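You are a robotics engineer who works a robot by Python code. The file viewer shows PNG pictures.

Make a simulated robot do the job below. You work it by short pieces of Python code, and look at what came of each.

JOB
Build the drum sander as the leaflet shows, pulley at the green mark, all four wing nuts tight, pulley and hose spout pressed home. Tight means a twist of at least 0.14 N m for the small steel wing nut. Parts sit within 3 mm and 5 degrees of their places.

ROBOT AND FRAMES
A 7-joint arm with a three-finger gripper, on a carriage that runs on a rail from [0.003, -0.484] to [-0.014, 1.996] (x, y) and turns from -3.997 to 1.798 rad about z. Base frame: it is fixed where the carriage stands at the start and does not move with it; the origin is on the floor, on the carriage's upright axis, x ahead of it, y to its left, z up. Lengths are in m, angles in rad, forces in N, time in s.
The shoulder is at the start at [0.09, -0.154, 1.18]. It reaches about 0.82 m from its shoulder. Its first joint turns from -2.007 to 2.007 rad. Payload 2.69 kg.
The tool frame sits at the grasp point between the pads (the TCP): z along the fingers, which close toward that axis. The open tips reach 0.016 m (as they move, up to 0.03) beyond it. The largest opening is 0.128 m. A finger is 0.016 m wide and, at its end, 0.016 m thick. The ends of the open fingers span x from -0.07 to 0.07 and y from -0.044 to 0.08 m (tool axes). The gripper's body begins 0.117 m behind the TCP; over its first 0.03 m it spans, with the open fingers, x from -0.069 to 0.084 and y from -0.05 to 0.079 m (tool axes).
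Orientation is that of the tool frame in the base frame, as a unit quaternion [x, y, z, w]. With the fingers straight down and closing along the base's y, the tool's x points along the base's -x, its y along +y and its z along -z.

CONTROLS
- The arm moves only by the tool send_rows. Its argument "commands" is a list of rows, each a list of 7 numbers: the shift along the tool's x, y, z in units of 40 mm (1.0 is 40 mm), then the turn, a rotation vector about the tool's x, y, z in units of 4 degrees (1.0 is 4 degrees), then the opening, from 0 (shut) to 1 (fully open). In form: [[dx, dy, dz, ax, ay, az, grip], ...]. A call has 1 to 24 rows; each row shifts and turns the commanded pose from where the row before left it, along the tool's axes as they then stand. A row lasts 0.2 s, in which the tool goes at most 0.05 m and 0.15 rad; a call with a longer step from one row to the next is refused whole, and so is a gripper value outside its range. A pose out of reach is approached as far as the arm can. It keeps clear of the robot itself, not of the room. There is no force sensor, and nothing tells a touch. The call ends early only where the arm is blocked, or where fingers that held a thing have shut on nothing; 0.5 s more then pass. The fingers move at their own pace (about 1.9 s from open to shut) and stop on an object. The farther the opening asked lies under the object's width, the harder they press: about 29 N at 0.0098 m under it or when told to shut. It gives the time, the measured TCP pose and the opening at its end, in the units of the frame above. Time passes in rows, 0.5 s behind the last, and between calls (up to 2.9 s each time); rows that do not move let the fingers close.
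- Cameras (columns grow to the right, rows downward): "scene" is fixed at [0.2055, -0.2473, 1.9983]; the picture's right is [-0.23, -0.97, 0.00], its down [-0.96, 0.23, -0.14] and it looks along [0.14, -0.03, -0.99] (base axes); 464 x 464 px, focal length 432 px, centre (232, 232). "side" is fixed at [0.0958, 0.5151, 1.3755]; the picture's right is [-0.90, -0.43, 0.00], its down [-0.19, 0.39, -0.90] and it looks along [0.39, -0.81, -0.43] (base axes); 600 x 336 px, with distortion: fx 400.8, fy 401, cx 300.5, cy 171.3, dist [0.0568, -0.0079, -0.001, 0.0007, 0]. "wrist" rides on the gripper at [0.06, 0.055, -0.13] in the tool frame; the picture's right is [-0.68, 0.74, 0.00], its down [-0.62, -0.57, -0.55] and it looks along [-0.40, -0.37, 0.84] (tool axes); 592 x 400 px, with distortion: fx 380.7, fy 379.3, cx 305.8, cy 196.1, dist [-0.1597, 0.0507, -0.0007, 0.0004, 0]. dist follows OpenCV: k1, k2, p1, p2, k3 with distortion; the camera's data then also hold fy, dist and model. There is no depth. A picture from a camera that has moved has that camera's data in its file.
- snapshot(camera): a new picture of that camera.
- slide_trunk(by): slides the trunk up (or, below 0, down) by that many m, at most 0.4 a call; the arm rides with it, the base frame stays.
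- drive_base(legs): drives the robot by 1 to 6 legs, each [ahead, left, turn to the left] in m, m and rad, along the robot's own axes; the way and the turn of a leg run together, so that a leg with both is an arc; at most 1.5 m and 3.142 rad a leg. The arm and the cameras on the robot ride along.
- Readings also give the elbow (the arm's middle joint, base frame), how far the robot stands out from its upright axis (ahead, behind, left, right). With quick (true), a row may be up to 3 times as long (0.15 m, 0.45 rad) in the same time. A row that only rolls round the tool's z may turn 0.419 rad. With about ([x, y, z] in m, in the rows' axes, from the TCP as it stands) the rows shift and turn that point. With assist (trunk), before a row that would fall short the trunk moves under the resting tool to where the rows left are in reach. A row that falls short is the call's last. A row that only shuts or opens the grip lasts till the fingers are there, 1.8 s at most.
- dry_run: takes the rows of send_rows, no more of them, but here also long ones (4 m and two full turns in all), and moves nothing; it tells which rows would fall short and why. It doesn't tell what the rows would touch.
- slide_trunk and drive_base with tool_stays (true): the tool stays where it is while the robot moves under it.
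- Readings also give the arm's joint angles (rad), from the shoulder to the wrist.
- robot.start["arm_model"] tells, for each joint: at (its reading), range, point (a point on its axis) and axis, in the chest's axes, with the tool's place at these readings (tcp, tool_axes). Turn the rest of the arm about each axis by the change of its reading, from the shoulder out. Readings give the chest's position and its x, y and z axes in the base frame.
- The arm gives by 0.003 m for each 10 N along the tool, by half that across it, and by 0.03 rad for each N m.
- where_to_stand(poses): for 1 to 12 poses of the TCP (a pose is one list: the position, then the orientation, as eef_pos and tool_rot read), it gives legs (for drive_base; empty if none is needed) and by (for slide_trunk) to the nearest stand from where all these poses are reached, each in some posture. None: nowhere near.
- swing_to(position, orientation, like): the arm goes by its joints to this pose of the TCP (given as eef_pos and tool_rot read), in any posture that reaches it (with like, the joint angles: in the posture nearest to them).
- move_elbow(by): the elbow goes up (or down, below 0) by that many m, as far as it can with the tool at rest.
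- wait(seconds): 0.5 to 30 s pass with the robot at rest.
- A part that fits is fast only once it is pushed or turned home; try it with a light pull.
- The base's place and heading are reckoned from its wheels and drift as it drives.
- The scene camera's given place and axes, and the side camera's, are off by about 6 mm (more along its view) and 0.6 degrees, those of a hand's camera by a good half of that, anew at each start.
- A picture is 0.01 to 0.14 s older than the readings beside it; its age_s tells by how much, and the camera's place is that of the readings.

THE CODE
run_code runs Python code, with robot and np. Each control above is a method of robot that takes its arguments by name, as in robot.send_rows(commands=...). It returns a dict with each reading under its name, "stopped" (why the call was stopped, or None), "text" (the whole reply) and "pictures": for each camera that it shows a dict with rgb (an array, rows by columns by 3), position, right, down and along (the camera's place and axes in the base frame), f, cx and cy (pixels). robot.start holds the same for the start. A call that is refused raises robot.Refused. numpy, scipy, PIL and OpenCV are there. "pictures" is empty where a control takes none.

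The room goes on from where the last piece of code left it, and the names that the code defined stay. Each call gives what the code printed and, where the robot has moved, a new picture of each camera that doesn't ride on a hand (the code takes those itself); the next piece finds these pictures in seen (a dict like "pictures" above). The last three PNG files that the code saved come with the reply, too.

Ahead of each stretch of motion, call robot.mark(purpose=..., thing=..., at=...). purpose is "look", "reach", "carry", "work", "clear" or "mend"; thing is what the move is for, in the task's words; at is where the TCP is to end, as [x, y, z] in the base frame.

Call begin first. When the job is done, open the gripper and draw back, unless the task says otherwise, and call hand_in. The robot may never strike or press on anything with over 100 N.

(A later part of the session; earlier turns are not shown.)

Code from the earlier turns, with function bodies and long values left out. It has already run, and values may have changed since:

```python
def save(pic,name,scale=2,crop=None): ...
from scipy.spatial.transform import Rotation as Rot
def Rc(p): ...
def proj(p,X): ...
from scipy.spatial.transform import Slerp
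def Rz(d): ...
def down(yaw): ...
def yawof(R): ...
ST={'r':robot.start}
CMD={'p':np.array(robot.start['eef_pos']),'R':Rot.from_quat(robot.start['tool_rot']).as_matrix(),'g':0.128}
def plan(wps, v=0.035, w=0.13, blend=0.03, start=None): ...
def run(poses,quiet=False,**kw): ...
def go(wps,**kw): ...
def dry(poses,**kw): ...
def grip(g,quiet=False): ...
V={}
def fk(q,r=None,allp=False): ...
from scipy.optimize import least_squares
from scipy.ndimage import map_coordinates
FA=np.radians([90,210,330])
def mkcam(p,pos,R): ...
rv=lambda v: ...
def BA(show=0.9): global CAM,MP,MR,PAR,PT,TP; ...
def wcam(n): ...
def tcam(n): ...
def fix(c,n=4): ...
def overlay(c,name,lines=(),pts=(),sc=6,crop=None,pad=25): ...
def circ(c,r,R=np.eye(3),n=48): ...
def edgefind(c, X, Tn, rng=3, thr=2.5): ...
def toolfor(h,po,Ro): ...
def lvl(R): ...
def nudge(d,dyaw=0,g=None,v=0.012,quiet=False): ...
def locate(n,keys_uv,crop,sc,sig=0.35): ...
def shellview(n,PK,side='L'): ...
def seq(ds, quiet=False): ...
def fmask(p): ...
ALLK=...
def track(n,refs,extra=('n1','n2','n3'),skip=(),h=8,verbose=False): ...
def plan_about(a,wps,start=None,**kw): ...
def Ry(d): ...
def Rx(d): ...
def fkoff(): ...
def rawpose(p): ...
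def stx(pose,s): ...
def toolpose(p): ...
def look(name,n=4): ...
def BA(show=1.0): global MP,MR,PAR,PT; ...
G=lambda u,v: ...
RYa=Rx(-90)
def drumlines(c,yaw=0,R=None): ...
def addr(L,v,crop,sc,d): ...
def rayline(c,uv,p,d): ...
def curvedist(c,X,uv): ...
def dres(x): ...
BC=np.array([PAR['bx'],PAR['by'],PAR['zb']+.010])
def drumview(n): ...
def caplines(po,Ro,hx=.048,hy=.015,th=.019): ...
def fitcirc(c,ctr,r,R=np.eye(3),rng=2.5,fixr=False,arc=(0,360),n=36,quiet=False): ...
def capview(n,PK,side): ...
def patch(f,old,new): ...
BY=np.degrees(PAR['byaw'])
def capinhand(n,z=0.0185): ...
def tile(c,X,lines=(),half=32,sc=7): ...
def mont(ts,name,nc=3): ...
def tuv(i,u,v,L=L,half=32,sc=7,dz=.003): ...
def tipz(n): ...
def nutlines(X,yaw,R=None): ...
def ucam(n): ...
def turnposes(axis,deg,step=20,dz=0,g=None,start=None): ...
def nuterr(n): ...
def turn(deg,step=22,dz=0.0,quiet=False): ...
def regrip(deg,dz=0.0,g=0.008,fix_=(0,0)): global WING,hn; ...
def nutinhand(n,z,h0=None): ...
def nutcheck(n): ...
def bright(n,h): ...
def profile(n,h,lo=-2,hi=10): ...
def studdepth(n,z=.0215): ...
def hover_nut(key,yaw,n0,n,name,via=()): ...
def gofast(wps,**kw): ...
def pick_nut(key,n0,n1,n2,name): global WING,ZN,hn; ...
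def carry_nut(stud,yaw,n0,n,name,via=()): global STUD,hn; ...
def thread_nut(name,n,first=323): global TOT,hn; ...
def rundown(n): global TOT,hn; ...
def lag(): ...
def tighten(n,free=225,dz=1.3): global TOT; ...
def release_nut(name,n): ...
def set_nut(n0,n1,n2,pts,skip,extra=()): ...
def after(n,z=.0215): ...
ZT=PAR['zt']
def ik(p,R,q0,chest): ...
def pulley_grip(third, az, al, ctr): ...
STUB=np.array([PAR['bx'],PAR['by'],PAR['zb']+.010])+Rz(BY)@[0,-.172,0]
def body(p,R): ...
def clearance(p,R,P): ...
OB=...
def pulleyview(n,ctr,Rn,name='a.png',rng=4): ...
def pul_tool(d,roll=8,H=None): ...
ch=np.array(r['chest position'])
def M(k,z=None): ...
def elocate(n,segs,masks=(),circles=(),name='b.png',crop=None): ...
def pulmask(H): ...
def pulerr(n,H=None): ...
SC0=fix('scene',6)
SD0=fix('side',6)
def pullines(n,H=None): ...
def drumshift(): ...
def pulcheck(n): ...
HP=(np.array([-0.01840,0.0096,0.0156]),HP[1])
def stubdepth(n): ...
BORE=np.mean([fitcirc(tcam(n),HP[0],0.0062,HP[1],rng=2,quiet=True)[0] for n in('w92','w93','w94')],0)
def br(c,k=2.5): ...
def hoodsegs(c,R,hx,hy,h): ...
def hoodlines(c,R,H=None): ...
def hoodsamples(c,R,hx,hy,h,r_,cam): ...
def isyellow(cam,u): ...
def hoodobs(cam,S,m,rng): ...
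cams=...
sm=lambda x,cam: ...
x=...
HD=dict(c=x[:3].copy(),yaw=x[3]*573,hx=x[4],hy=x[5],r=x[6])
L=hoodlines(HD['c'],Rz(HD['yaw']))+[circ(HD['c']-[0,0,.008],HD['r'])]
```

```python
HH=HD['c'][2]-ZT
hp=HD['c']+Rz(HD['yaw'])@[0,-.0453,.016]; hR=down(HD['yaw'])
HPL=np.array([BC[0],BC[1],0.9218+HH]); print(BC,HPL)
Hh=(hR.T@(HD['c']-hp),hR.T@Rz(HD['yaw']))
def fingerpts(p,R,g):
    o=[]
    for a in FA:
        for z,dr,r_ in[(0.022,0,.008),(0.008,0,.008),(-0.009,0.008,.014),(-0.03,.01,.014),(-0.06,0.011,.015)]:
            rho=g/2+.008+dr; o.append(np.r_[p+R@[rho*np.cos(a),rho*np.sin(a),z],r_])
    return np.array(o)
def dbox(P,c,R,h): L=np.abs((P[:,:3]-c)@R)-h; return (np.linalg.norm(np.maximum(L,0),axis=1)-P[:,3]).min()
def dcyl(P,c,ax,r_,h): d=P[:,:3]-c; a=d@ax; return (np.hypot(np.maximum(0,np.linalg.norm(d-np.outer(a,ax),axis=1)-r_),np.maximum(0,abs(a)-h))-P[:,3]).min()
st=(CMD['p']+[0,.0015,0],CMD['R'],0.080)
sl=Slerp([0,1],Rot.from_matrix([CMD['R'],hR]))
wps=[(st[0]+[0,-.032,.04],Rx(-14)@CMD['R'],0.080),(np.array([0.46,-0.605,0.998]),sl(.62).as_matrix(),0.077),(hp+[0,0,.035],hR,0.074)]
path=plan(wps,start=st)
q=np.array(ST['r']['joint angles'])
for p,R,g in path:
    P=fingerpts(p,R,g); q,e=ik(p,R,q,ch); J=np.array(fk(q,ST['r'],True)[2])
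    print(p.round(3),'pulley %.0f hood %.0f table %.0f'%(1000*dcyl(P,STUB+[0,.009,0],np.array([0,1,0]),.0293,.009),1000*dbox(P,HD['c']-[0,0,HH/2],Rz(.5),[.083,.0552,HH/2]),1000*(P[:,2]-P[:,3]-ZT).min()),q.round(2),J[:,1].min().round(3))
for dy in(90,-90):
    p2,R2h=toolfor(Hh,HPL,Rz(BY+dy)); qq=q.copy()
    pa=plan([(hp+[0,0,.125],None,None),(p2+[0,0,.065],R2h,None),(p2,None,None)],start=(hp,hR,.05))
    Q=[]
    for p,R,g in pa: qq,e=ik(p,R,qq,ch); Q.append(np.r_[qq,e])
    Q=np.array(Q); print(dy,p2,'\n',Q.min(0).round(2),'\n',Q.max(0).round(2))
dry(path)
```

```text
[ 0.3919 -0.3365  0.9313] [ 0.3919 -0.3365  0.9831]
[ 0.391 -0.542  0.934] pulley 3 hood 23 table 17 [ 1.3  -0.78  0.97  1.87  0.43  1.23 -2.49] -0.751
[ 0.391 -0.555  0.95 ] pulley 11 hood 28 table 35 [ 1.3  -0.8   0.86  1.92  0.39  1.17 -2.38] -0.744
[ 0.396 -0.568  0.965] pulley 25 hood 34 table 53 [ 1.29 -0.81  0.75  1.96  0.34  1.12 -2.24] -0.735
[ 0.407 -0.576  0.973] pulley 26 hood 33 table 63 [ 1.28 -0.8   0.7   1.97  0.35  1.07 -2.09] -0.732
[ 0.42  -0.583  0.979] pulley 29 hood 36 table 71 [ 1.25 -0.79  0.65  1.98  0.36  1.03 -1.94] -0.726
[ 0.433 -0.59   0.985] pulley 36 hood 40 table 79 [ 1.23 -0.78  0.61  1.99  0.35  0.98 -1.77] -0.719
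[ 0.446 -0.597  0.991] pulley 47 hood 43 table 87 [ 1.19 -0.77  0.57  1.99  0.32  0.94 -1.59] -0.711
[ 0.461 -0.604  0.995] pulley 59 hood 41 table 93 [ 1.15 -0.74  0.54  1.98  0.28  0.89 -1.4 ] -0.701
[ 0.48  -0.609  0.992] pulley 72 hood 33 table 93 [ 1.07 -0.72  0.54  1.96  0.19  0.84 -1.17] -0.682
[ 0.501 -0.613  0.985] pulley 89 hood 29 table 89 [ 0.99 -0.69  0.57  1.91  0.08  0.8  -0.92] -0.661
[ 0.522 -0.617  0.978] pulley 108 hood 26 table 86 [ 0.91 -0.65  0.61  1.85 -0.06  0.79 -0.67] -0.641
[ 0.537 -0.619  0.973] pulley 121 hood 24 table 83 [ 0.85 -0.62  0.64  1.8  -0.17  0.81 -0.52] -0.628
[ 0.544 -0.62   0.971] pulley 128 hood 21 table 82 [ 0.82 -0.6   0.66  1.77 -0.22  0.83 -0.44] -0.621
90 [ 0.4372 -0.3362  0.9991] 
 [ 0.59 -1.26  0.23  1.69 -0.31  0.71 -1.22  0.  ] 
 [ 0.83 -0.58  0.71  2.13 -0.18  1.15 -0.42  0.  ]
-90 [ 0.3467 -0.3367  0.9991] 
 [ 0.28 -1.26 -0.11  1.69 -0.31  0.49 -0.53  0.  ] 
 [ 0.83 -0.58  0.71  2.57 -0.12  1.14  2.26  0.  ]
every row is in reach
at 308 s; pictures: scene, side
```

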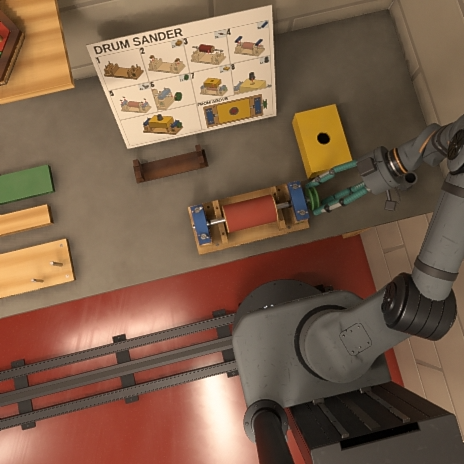

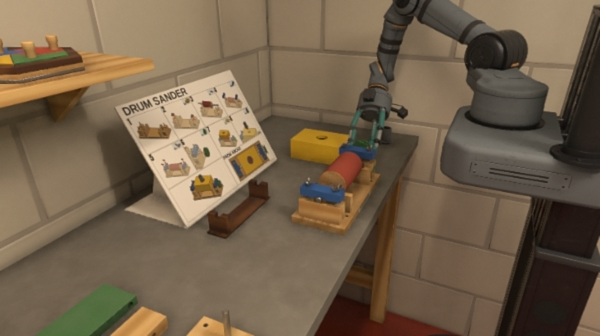

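```python
robot.mark(purpose='clear',thing='pulley',at=st[0].tolist())
run([(st[0],st[1],CMD['g']),st])
look('w99')
robot.mark(purpose='reach',thing='hood',at=hp.tolist())
run(path)
look('w100')
p0,R0=toolpose(V['w100']); c=mkcam(V['w100'],p0+R0@MP,R0@MR)
def fithood(cam,c0,R0,m,rng=4,wz=50,wt=50):
    cam=dict(cam); x=np.zeros(6)
    sm=lambda x:hoodsamples(c0+R0@x[:3],R0@rv(x[3:]*10),HD['hx'],HD['hy'],HH,HD['r'],cam)
    for it in range(3):
        I,U,N=hoodobs(cam,sm(x),m,rng if it==0 else 2)
        def f_(x):
            S=sm(x); return np.r_[((proj(cam,np.array([S[i][0] for i in I]))-U)*N).sum(1),x[2]*1000*wz,x[3:5]*1000*wt]
        so=least_squares(f_,x,x_scale=.001,loss='soft_l1',f_scale=.4);x=so.x
    print('hood fit',len(I),'shift mm',(1000*x[:3]).round(2),'rot deg',(573*x[3:]).round(2),'med %.2f'%np.median(abs(so.fun)))
    return c0+R0@x[:3],R0@rv(x[3:]*10)
hc,hRR=fithood(c,HD['c'],Rz(HD['yaw']),fmask(V['w100']))
print('tcp',p0,'target',hc+hRR@[0,-.0453,.016],yawof(R0))
overlay(c,'a.png',hoodlines(hc,hRR),sc=2,crop=(0,0,592,400))
sc=drumshift(); mont([tile(sc,STUB,[],half=26,sc=11)],'b.png',1)
```

```text
t 309.0 p [ 0.3926 -0.5329  0.9252] yaw 68.65 err mm [ 1.4  2.3 -0.2] rot err mrad [-3.4 -1.2 -4.2] w 0.0799 q [1.293, -0.782, 1.031, 1.854, 0.461, 1.25, -2.545] chest z 1.1997 stopped None
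t 312.1 p [ 0.5432 -0.6173  0.9728] yaw 0.46 err mm [-0.5  3.2  1.7] rot err mrad [ 4.   2.  -0.8] w 0.0745 q [0.803, -0.586, 0.654, 1.777, -0.211, 0.827, -0.447] chest z 1.1997 stopped None
hood fit 42 shift mm [-0.52  0.44  0.  ] rot deg [-0.   -0.    0.18] med 0.30
tcp [ 0.5422 -0.6184  0.9727] target [ 0.5433 -0.62    0.9361] 0.44437311250871664
drum shift y mm [np.float64(-0.5), np.float64(-0.8)]
at 312 s; pictures: scene, side, a.png, b.png
```

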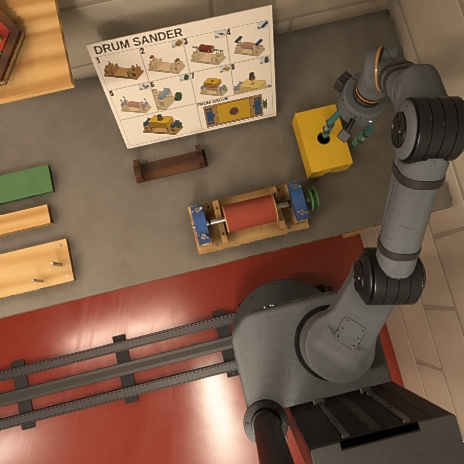

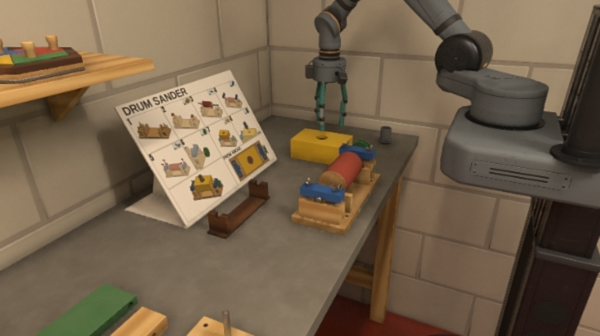

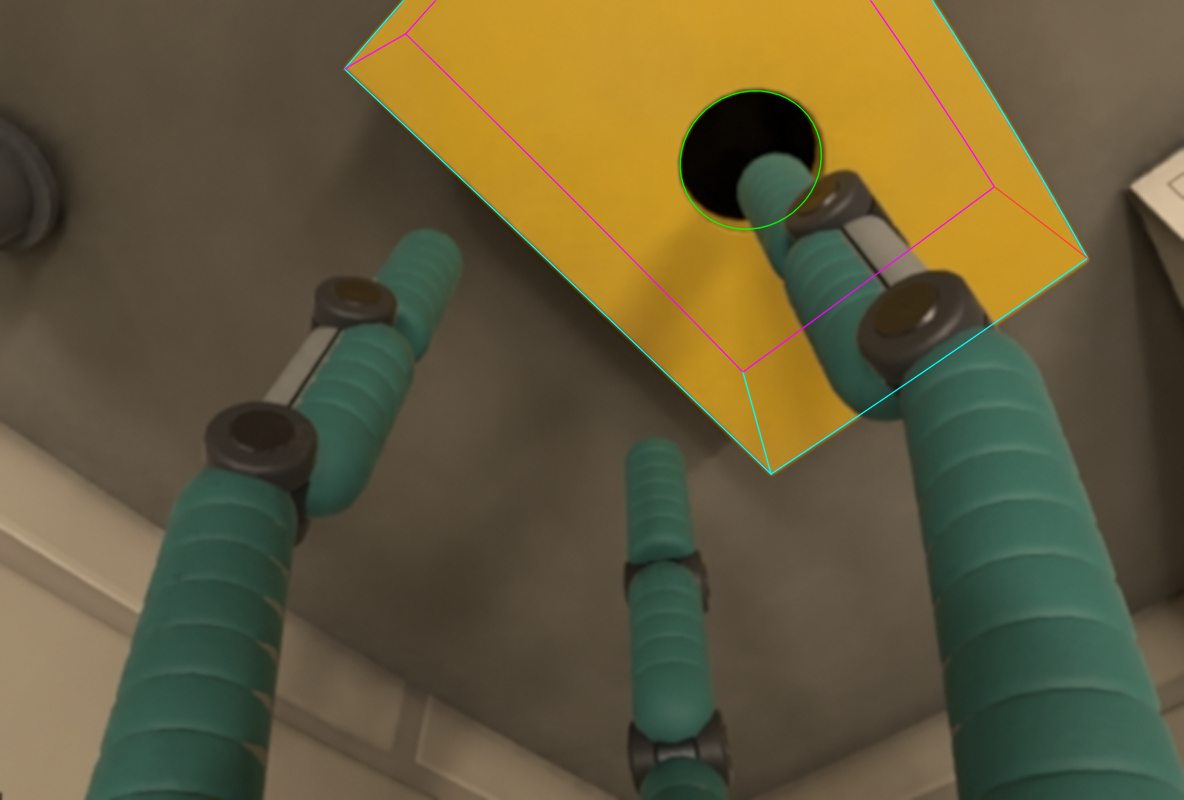

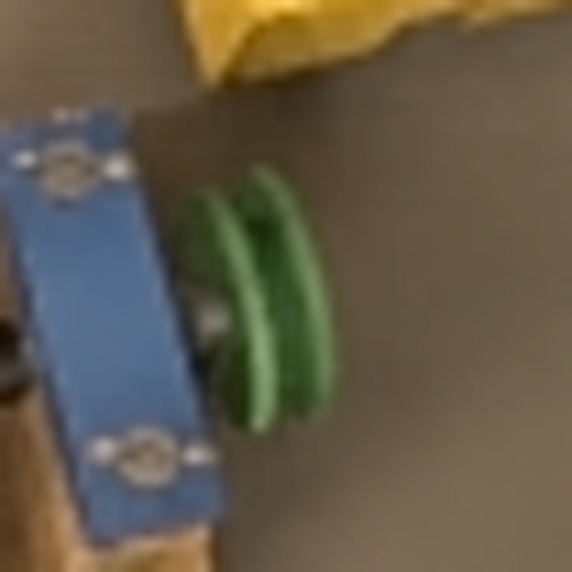

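```python
CMD['p']=p0.copy()
hp=hc+hRR@[0,-.0453,.0155]; hR=down(0.65)
go([(hp,hR,0.070)],v=0.015)
look('w101')
p0,R0=toolpose(V['w101']); c=mkcam(V['w101'],p0+R0@MP,R0@MR)
hc,hRR=fithood(c,hc,hRR,fmask(V['w101']))
print('tcp',p0,'target',hc+hRR@[0,-.0453,.016],yawof(R0),np.degrees(np.arctan2(hRR[1,0],hRR[0,0])))
print('free fit'); a_,b_=fithood(c,hc,hRR,fmask(V['w101']),wz=0.01)
overlay(c,'a.png',hoodlines(hc,hRR),sc=2,crop=(0,0,592,400))
```

```text
t 313.3 p [ 0.545  -0.6186  0.9353] yaw 0.46 err mm [ 1.7  1.4 -0.3] rot err mrad [ 4.   2.  -3.3] w 0.0713 q [0.857, -0.654, 0.761, 1.761, -0.18, 0.719, -0.403] chest z 1.2006 stopped None
hood fit 47 shift mm [-0.21  0.74  0.  ] rot deg [-0.   -0.   -0.02] med 0.39
tcp [ 0.5435 -0.6196  0.9352] target [ 0.5431 -0.6193  0.9361] 0.46936278689784 0.6608818497264063
free fit
hood fit 48 shift mm [-0.06  0.09  0.62] rot deg [ 0.   -0.   -0.13] med 0.20
at 313 s; pictures: scene, side, a.png
```

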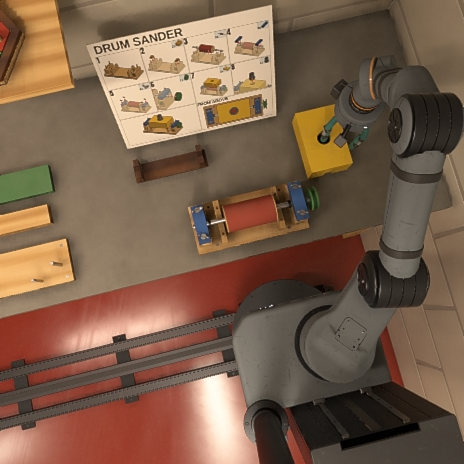

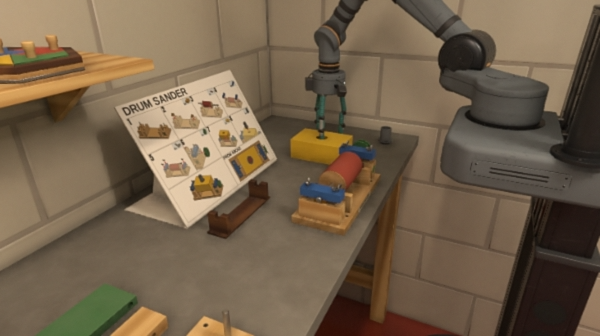

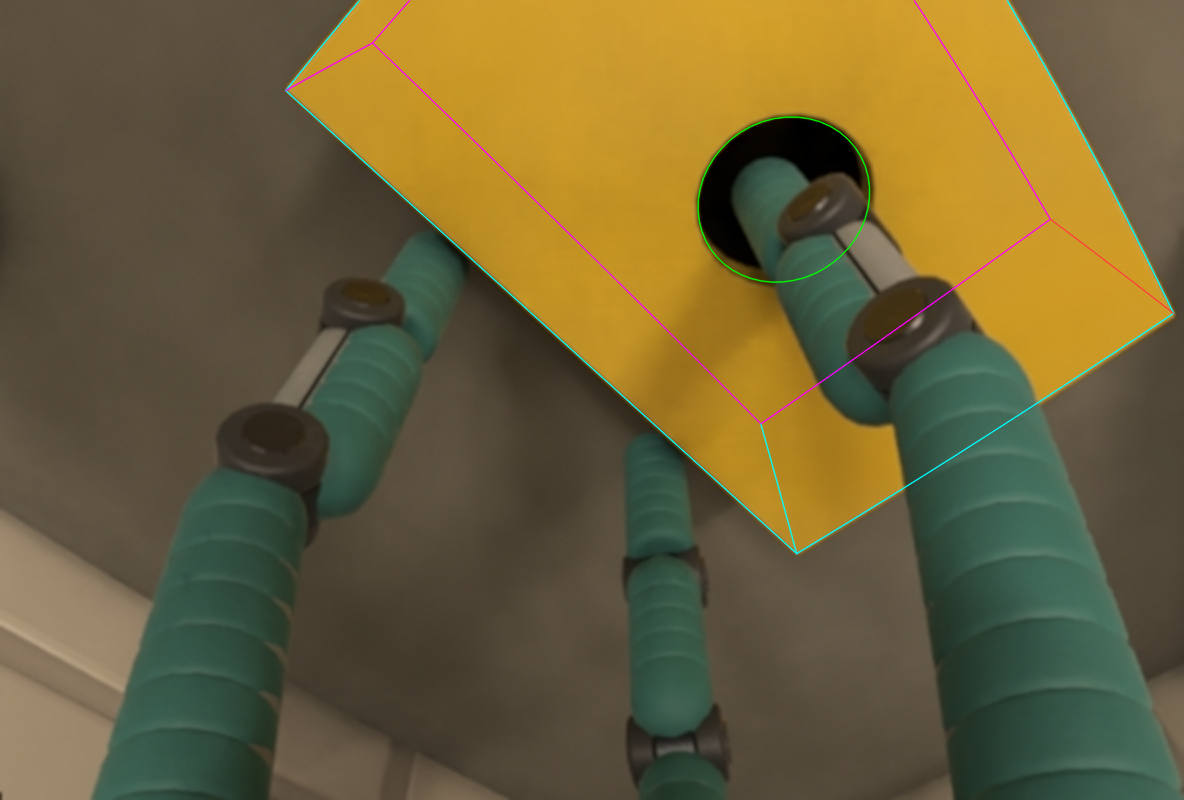

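```python
grip(0.043)
look('w102')
p0,R0=toolpose(V['w102']); t=tcam('w102')
H0=fithood(t,R0.T@(a_-p0),R0.T@b_,fmask(V['w102']),wz=.01)
H0f=fithood(t,*H0,fmask(V['w102']),wz=.01,wt=.01)
p2,R2h=toolfor(H0,HPL,Rz(BY+90))
robot.mark(purpose='carry',thing='hood',at=p2.tolist())
go([(CMD['p']+[0,0,.03],None,None)],v=0.015)
look('w103'); t=tcam('w103')
H1=fithood(t,*H0,fmask(V['w103']),wz=.01,wt=.01)
overlay(t,'a.png',hoodlines(*H1),sc=2,crop=(0,0,592,400))
p0,R0=toolpose(V['w103'])
overlay(fix('side'),'b.png',hoodlines(p0+R0@H1[0],R0@H1[1])[:2],sc=8)
```

```text
t 314.3 p [ 0.5449 -0.6184  0.9356] yaw 0.46 err mm [ 1.6  1.6 -0. ] rot err mrad [ 2.   2.  -3.3] w 0.054 q [0.855, -0.654, 0.761, 1.761, -0.183, 0.719, -0.4] chest z 1.2006 stopped None
hood fit 40 shift mm [-0.08 -0.06  0.59] rot deg [ 0.  -0.  -0.1] med 0.21
hood fit 40 shift mm [-0.11 -0.12 -0.23] rot deg [ 0.13 -0.33  0.11] med 0.10
t 315.4 p [ 0.5455 -0.6203  0.9648] yaw 0.46 err mm [ 2.2 -0.3 -0.8] rot err mrad [ 0.  -2.  -3.3] w 0.054 q [0.845, -0.642, 0.684, 1.756, -0.213, 0.815, -0.426] chest z 1.2006 stopped None
hood fit 40 shift mm [-0.13 -0.17 -0.23] rot deg [ 0.19 -0.36  0.12] med 0.11
b.png crop (264, 93, 378, 181) sc 8
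at 315 s; pictures: scene, side, a.png, b.png
```

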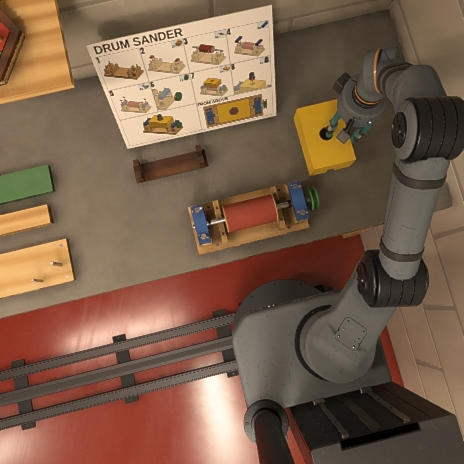

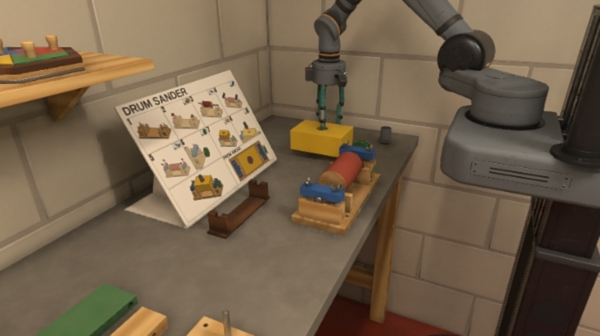

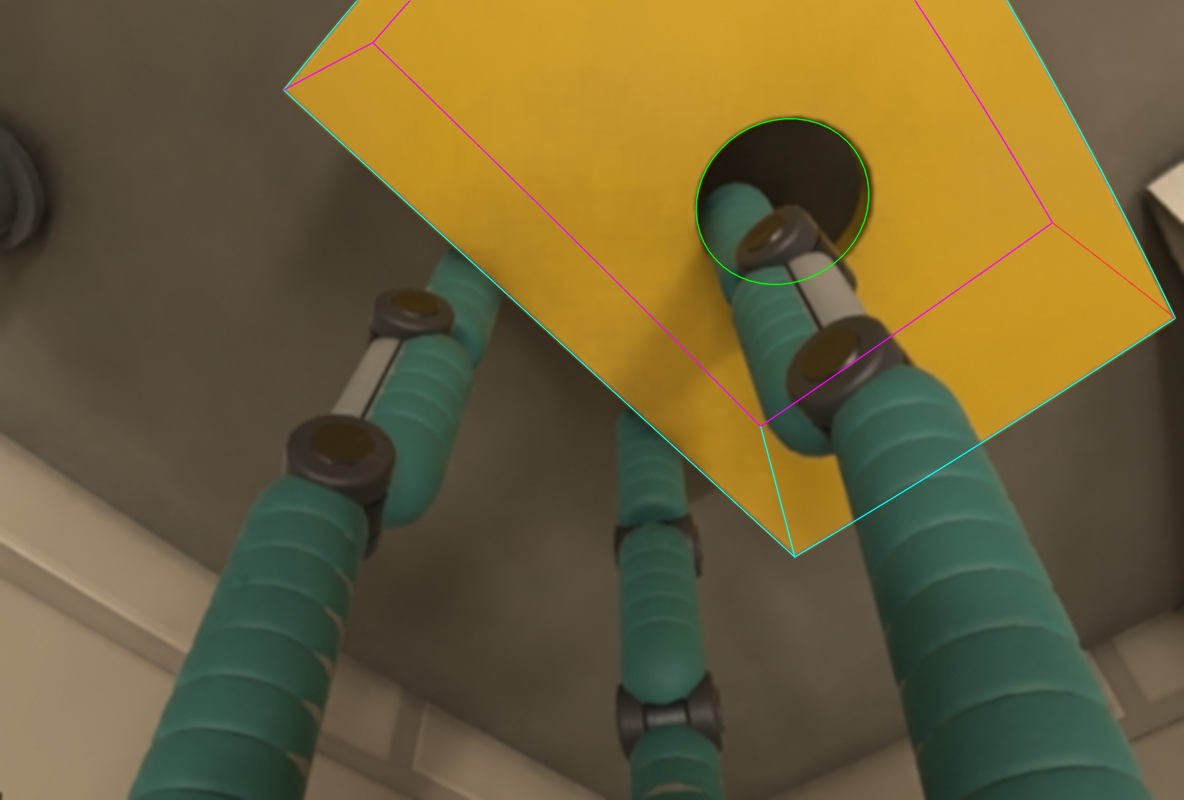

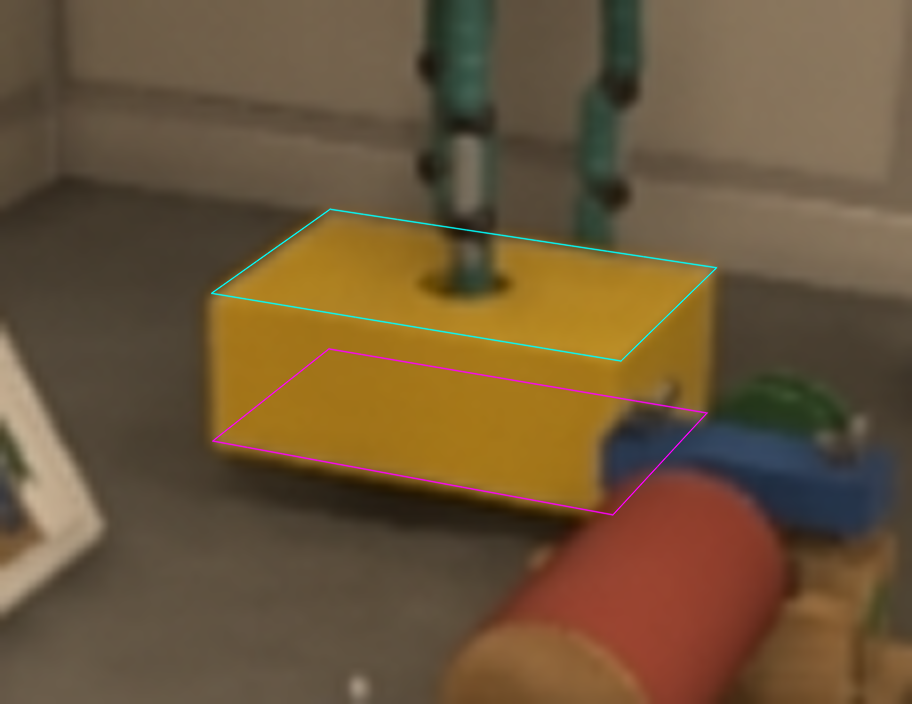

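```python
HHd=((H0[0]+H1[0])/2,Slerp([0,1],Rot.from_matrix([H0[1],H1[1]]))(.5).as_matrix())
p2,R2h=toolfor((HHd[0],H0[1]@Rz(0.06)),HPL,Rz(BY+90)); print(p2,yawof(R2h))
path=plan([(np.r_[CMD['p'][:2],1.064],None,None),(np.r_[p2[:2],1.062],R2h,None),(np.r_[p2[:2],1.052],None,None)],blend=.035)
obs=np.vstack([OB['nutn'],OB['nutf'],OB['cap'],circ(STUB,.0293,RYa),circ(STUB+[0,.018,0],.0293,RYa)]+[circ(np.array(BC)+[0,y,0],.0345,RYa) for y in np.linspace(-.0635,.0635,7)]); obs=np.c_[obs,np.zeros(len(obs))]
print([round(1000*dbox(obs,p+R@(HHd[0]-HHd[1][:,2]*HH/2),R@HHd[1],[.083,.0552,HH/2])) for p,R,g in path])
dry(path+plan([(p2,None,None)],start=path[-1]))
```

```text
[ 0.4372 -0.3355  0.9972] 90.32012034793804
[39, 39, 46, 47, 37, 25, 21, 20, 20, 20, 20, 20, 19, 19, 21, 20, 11]
every row is in reach
at 315 s; pictures: scene, side
```

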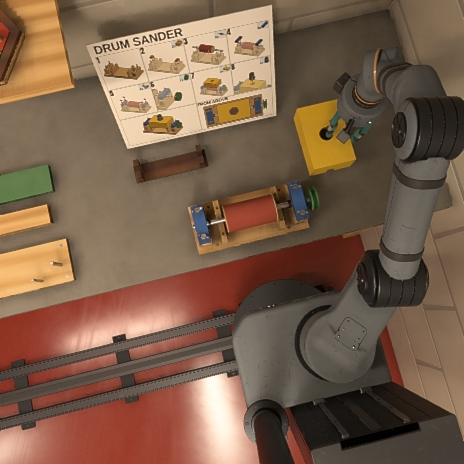

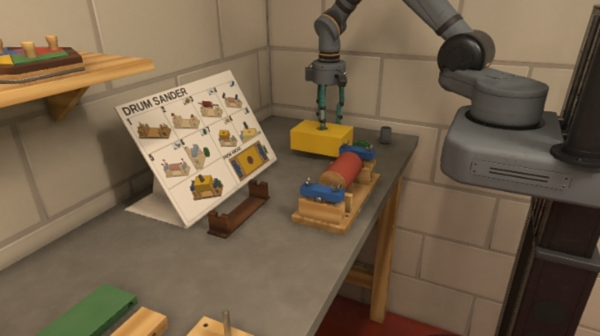

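```python
run(path)
look('w104'); t=tcam('w104')
H2=fithood(t,*H0,fmask(V['w104']),wz=.01,wt=.01)
p0,R0=toolpose(V['w104']); c=mkcam(V['w104'],p0+R0@MP,R0@MR); print(p0,p0-p2)
overlay(c,'a.png',hoodlines(p0+R0@H2[0],R0@H2[1])[:3],[M(k) for k in ALLK],sc=2,crop=(0,0,592,400))
overlay(fix('side'),'b.png',hoodlines(p0+R0@HHd[0],R0@HHd[1])[:2],[M(k) for k in ALLK if k[:2] in('dt','wl','pl')],sc=8)
overlay(fix('scene'),'c.png',hoodlines(p0+R0@HHd[0],R0@HHd[1])[:2],[M(k) for k in ALLK if k[:2] in('dt','wl','pl')],sc=8)
```

```text
t 319.2 p [ 0.4403 -0.335   1.0529] yaw 90.00 err mm [3.1 0.5 0.9] rot err mrad [ 6.9 -3.4 -5.6] w 0.054 q [0.536, -1.141, 0.241, 2.11, -0.234, 0.918, -1.216] chest z 1.2006 stopped None
hood fit 30 shift mm [-0.04  0.08 -0.04] rot deg [ 0.2  -0.25  0.22] med 0.09
[ 0.4382 -0.3353  1.0523] [0.0009 0.0003 0.0551]
b.png crop (266, 95, 405, 254) sc 6
c.png crop (162, 147, 334, 279) sc 8
at 319 s; pictures: scene, side, a.png, b.png, c.png
```

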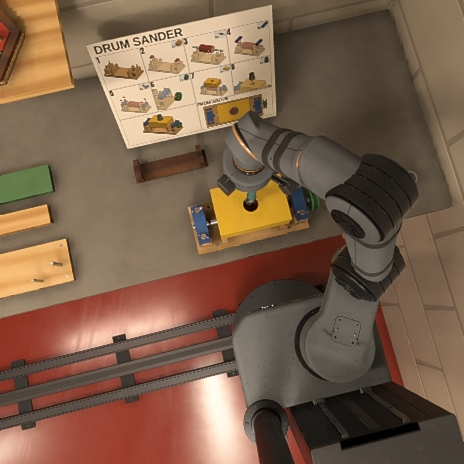

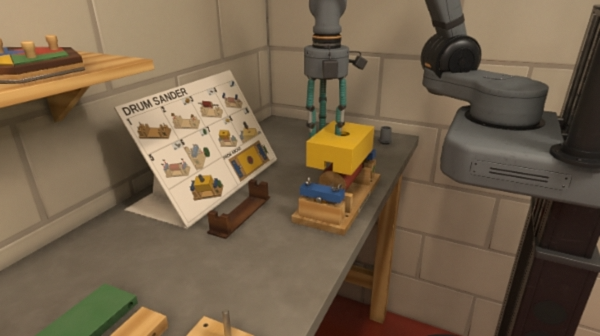

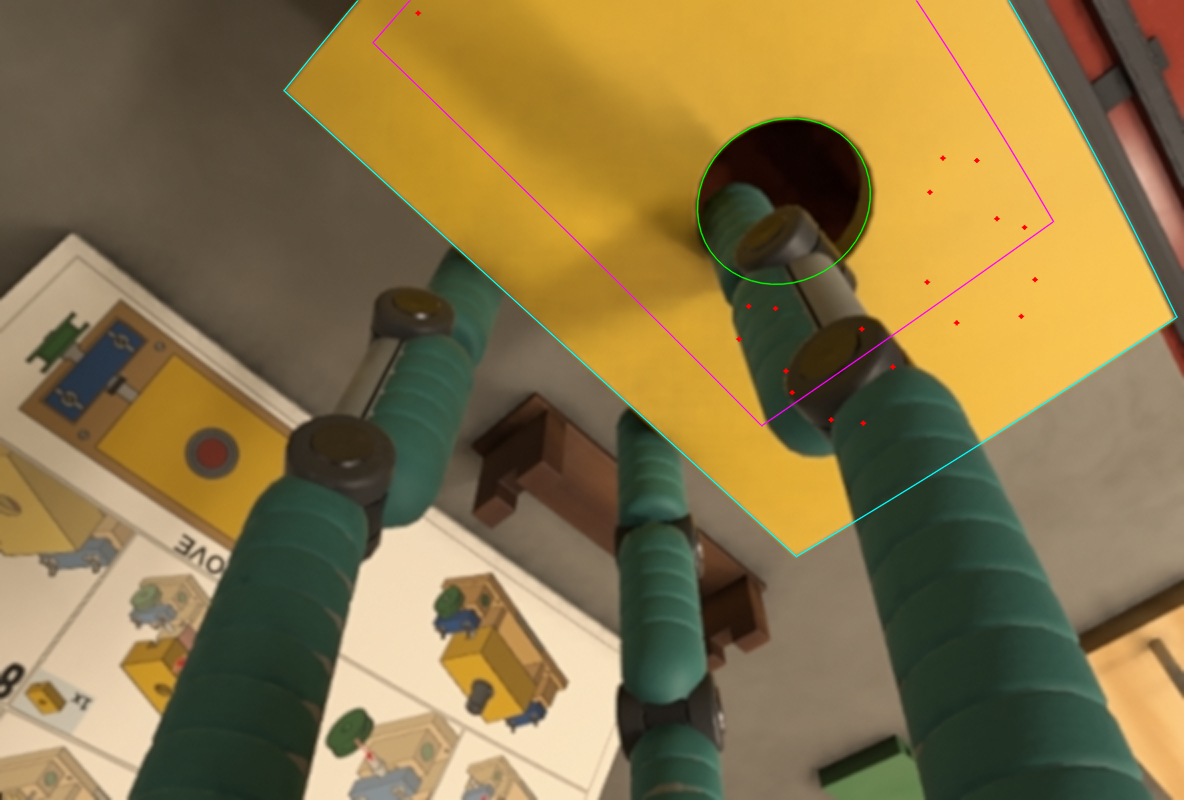

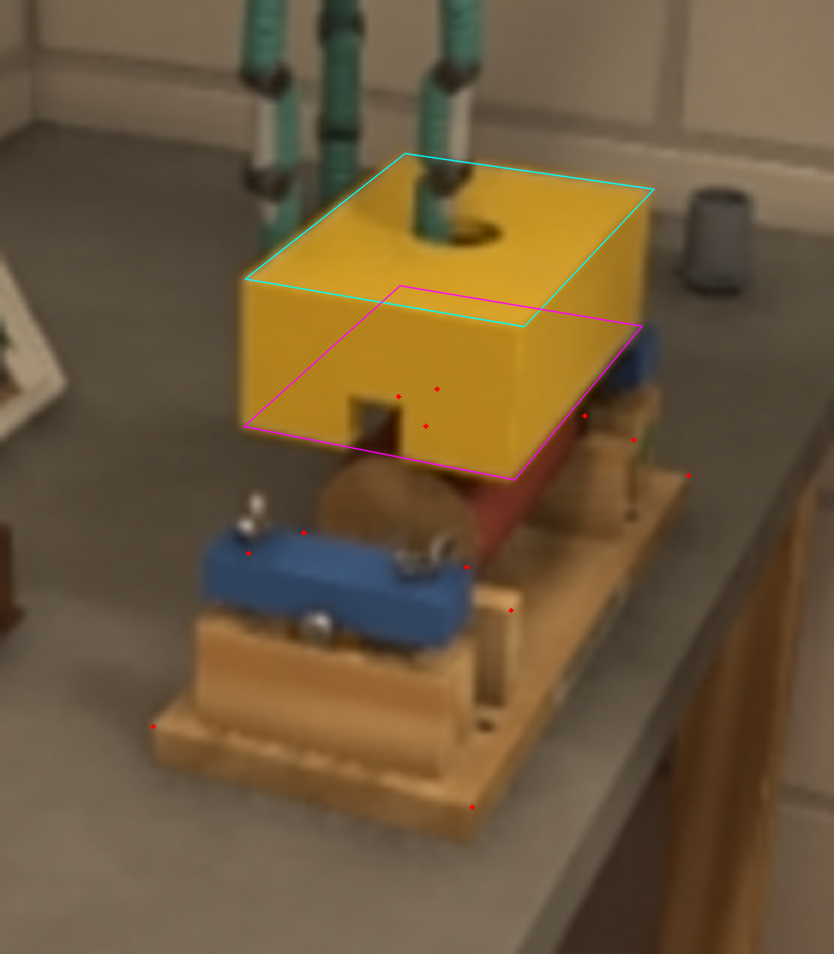

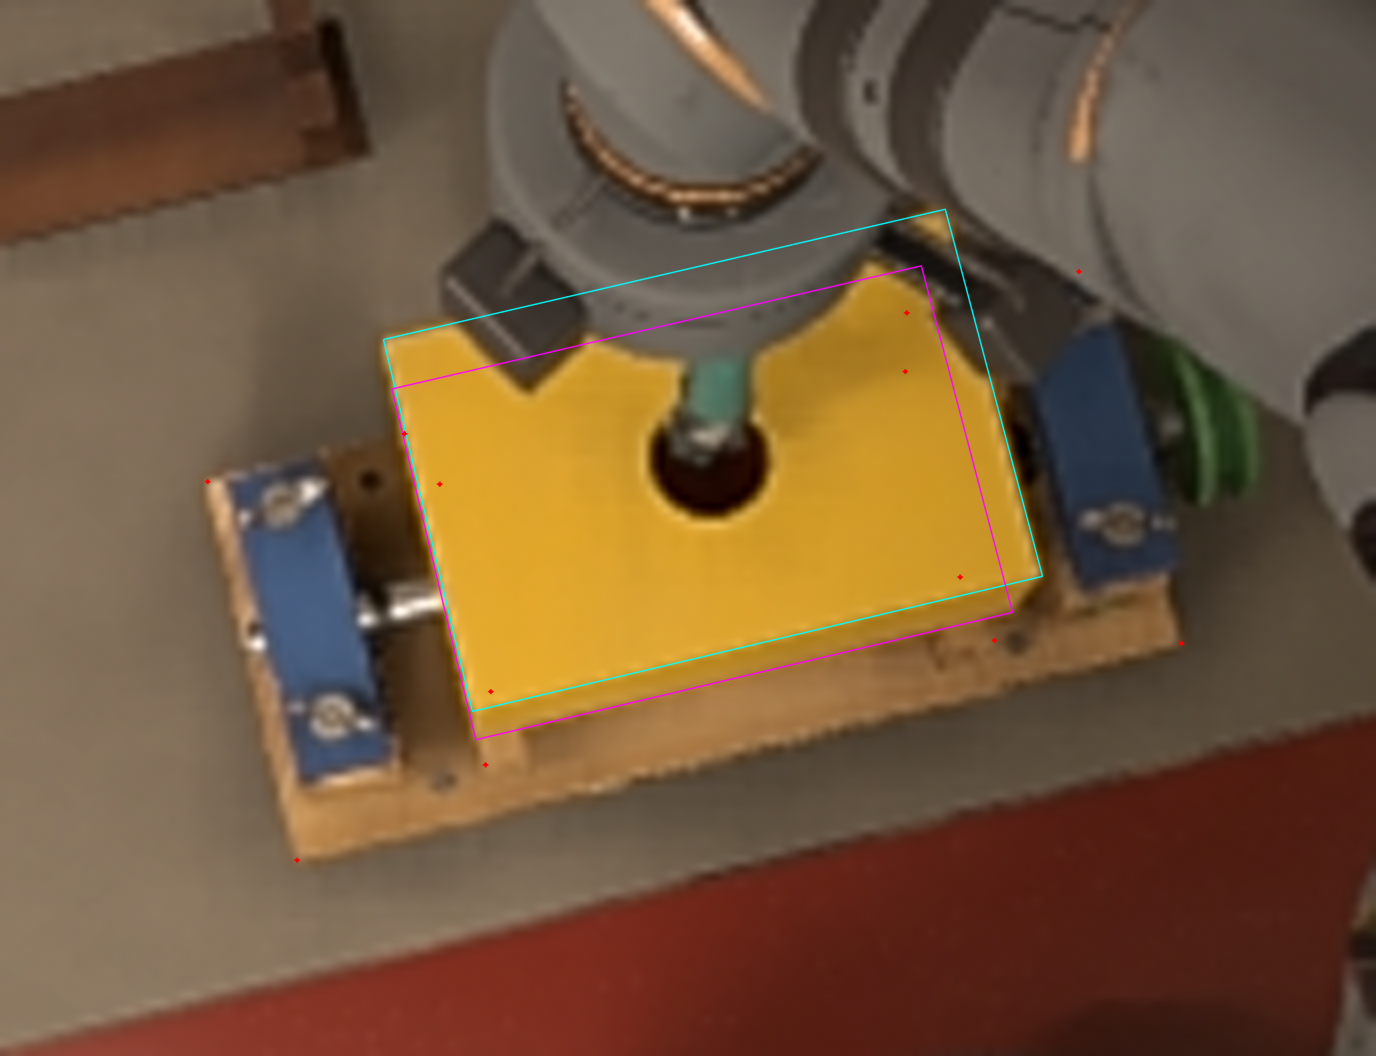

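```python
HPL=np.r_[np.mean([M(k) for k in ALLK if k[:2]=='dt'],0)[:2],0.9218+HH]; print(HPL)
def hoodfixed(c0,R0,cams=None,wt=1.0,wz=0.5):
    cams=cams or [dict(fix('scene',8)),dict(fix('side',8))]; x=np.zeros(8)
    sm=lambda x,cam:hoodsamples(c0+x[:3],rv(x[3:6]*10)@R0,HD['hx'],HD['hy'],HH,HD['r'],cam)
    for it in range(3):
        OBS=[hoodobs(cam,sm(x,cam),None,2 if it==0 else 1.3) for cam in cams]
        SG=[]
        for cam,(I,U,N) in zip(cams,OBS):
            g=cam['rgb'].astype(float).mean(2); a=map_coordinates(g,(U+1.8*N).T[::-1],order=1); b=map_coordinates(g,(U-1.8*N).T[::-1],order=1); SG.append((a-b)/(a+b))
        def f_(x):
            o=[]
            for k,(cam,(I,U,N)) in enumerate(zip(cams,OBS)):
                S=sm(x,cam); o.append(((proj(cam,np.array([S[i][0] for i in I]))-U)*N).sum(1)+1000*x[6+k]*SG[k])
            return np.r_[np.concatenate(o),x[3:5]*1e4/3*.3*wt,x[2]*1000*wz]
        so=least_squares(f_,x,x_scale=.001,loss='soft_l1',f_scale=.2);x=so.x
    c1,R1=c0+x[:3],rv(x[3:6]*10)@R0
    print('fixed cams',[len(o[0]) for o in OBS],'shift',(1000*x[:3]).round(2),'rot deg',(573*x[3:6]).round(2),'bias',(1000*x[6:]).round(2),'med %.2f'%np.median(abs(so.fun)))
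    return c1,R1
def hooderr(c1,R1,tag=''):
    b=c1-HH*R1[:,2]; print(tag,'bottom centre - place mm',(1000*(b-HPL+[0,0,HH])).round(2),'rot deg',np.degrees(Rot.from_matrix(R1@Rz(BY+90).T).as_rotvec()).round(2))
def hoodcheck(n):
    look(n); Hn=fithood(tcam(n),*H0,fmask(V[n]),wz=.01,wt=.01); p0,R0=toolpose(V[n])
    a=(p0+R0@H0[0],R0@H0[1]); hooderr(*a,'arm, level fit'); hooderr(p0+R0@Hn[0],R0@Hn[1],'arm, free fit'); hooderr(*hoodfixed(*a),'fixed')
# the same fit on the hood as it stood on the table tells this method's offset
hoodfixed(HD['c'],Rz(HD['yaw']),[dict(SC0),dict(SD0)])
hoodcheck('w104')
go([(CMD['p']+[-.0012,-.0003,-.040],Rz(0.2)@CMD['R'],None)],v=0.012)
hoodcheck('w105')
```

```text
[ 0.3918 -0.3362  0.9831]
fixed cams [99, 87] shift [-0.22  0.54 -0.06] rot deg [-0.17 -0.04  0.08] bias [-0.1  -0.13] med 0.09
hood fit 29 shift mm [-0.03  0.08 -0.05] rot deg [ 0.18 -0.25  0.22] med 0.10
arm, level fit bottom centre - place mm [ 1.08  0.91 55.1 ] rot deg [ 0.42 -0.08 -0.37]
arm, free fit bottom centre - place mm [ 0.8   1.15 55.06] rot deg [ 0.68  0.1  -0.14]
fixed cams [90, 104] shift [ 0.68  0.65 -0.04] rot deg [-0.26 -0.08 -0.11] bias [-0.17 -0.23] med 0.12
fixed bottom centre - place mm [ 1.84  1.28 55.06] rot deg [ 0.17 -0.16 -0.48]
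t 320.8 p [ 0.4385 -0.3348  1.012 ] yaw 90.49 err mm [2.5 1.  0. ] rot err mrad [ 5.5  0.9 -0.6] w 0.054 q [0.595, -1.213, 0.354, 2.138, -0.182, 0.752, -1.169] chest z 1.2002 stopped None
hood fit 28 shift mm [-0.1   0.06  0.14] rot deg [ 0.42 -0.29  0.25] med 0.09
arm, level fit bottom centre - place mm [ 0.07  0.42 15.25] rot deg [0.39 0.07 0.1 ]
arm, free fit bottom centre - place mm [-0.44  0.62 15.4 ] rot deg [0.68 0.48 0.35]
fixed cams [89, 104] shift [0.22 0.67 0.3 ] rot deg [-0.16 -0.09 -0.04] bias [-0.13 -0.23] med 0.12
fixed bottom centre - place mm [ 0.38  0.92 15.55] rot deg [ 0.23 -0.02  0.06]
at 321 s; pictures: scene, side
```

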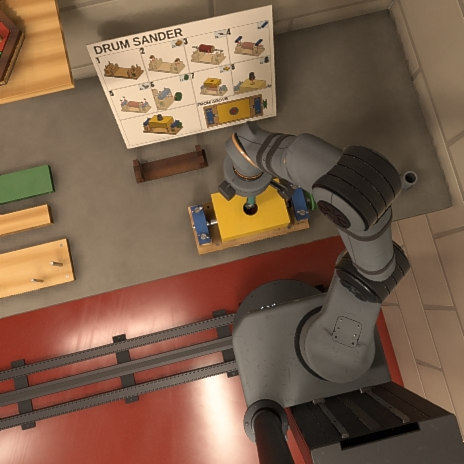

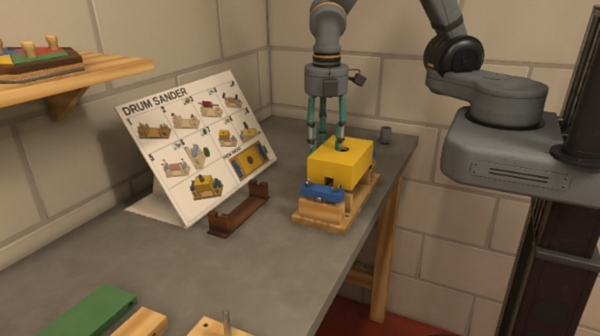

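```python
seq([(-0.2,-0.5,-2.5),(0,0,-3),(0,0,-3)])
hoodcheck('w106')
```

```text
t 321.7 p [ 0.439  -0.3362  1.0029] yaw 90.41 err mm [ 3.2  0.1 -0.6] rot err mrad [ 6.9  2.3 -2. ] w 0.054 q [0.599, -1.216, 0.377, 2.147, -0.171, 0.716, -1.161] chest z 1.2002 stopped None
hood fit 28 shift mm [-0.12  0.06  0.09] rot deg [ 0.35 -0.31  0.27] med 0.11
arm, level fit bottom centre - place mm [ 0.67 -0.25  6.63] rot deg [0.36 0.13 0.09]
arm, free fit bottom centre - place mm [ 0.23 -0.04  6.72] rot deg [0.66 0.48 0.36]
fixed cams [86, 100] shift [-0.61  0.99  0.04] rot deg [-0.2  -0.07 -0.17] bias [-0.2  -0.25] med 0.10
fixed bottom centre - place mm [0.13 0.53 6.67] rot deg [ 0.16  0.06 -0.08]
at 322 s; pictures: scene, side
```

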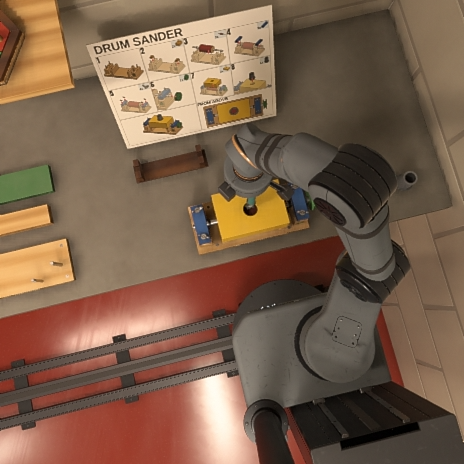

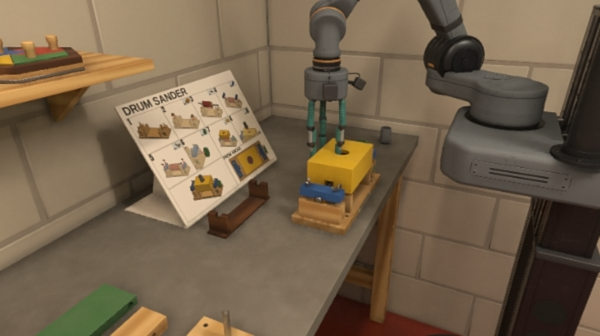

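```python
seq([(0,0,-3),(0,0,-3),(0,0,-2.5)])
hoodcheck('w107')
overlay(fix('side'),'b.png',hoodlines(HPL,Rz(BY+90))[:1],[],sc=8,crop=(285,115,395,235))
save(V['w107'],'a.png',2)
```

```text
t 322.6 p [ 0.4377 -0.3345  0.9981] yaw 90.49 err mm [1.9 1.8 3.1] rot err mrad [ 2.6 -2.  -0.6] w 0.054 q [0.597, -1.222, 0.394, 2.154, -0.173, 0.688, -1.14] chest z 1.1994 stopped None
hood fit 28 shift mm [-0.11  0.08  0.05] rot deg [ 0.27 -0.22  0.25] med 0.11
arm, level fit bottom centre - place mm [-0.87 -0.06  0.82] rot deg [ 0.1  -0.08  0.19]
arm, free fit bottom centre - place mm [-1.24  0.06  0.88] rot deg [0.32 0.19 0.44]
fixed cams [88, 97] shift [ 0.96  0.84 -0.  ] rot deg [-0.21 -0.02 -0.17] bias [-0.19 -0.25] med 0.10
fixed bottom centre - place mm [0.11 0.56 0.82] rot deg [-0.11 -0.1   0.02]
at 323 s; pictures: scene, side, b.png, a.png
```

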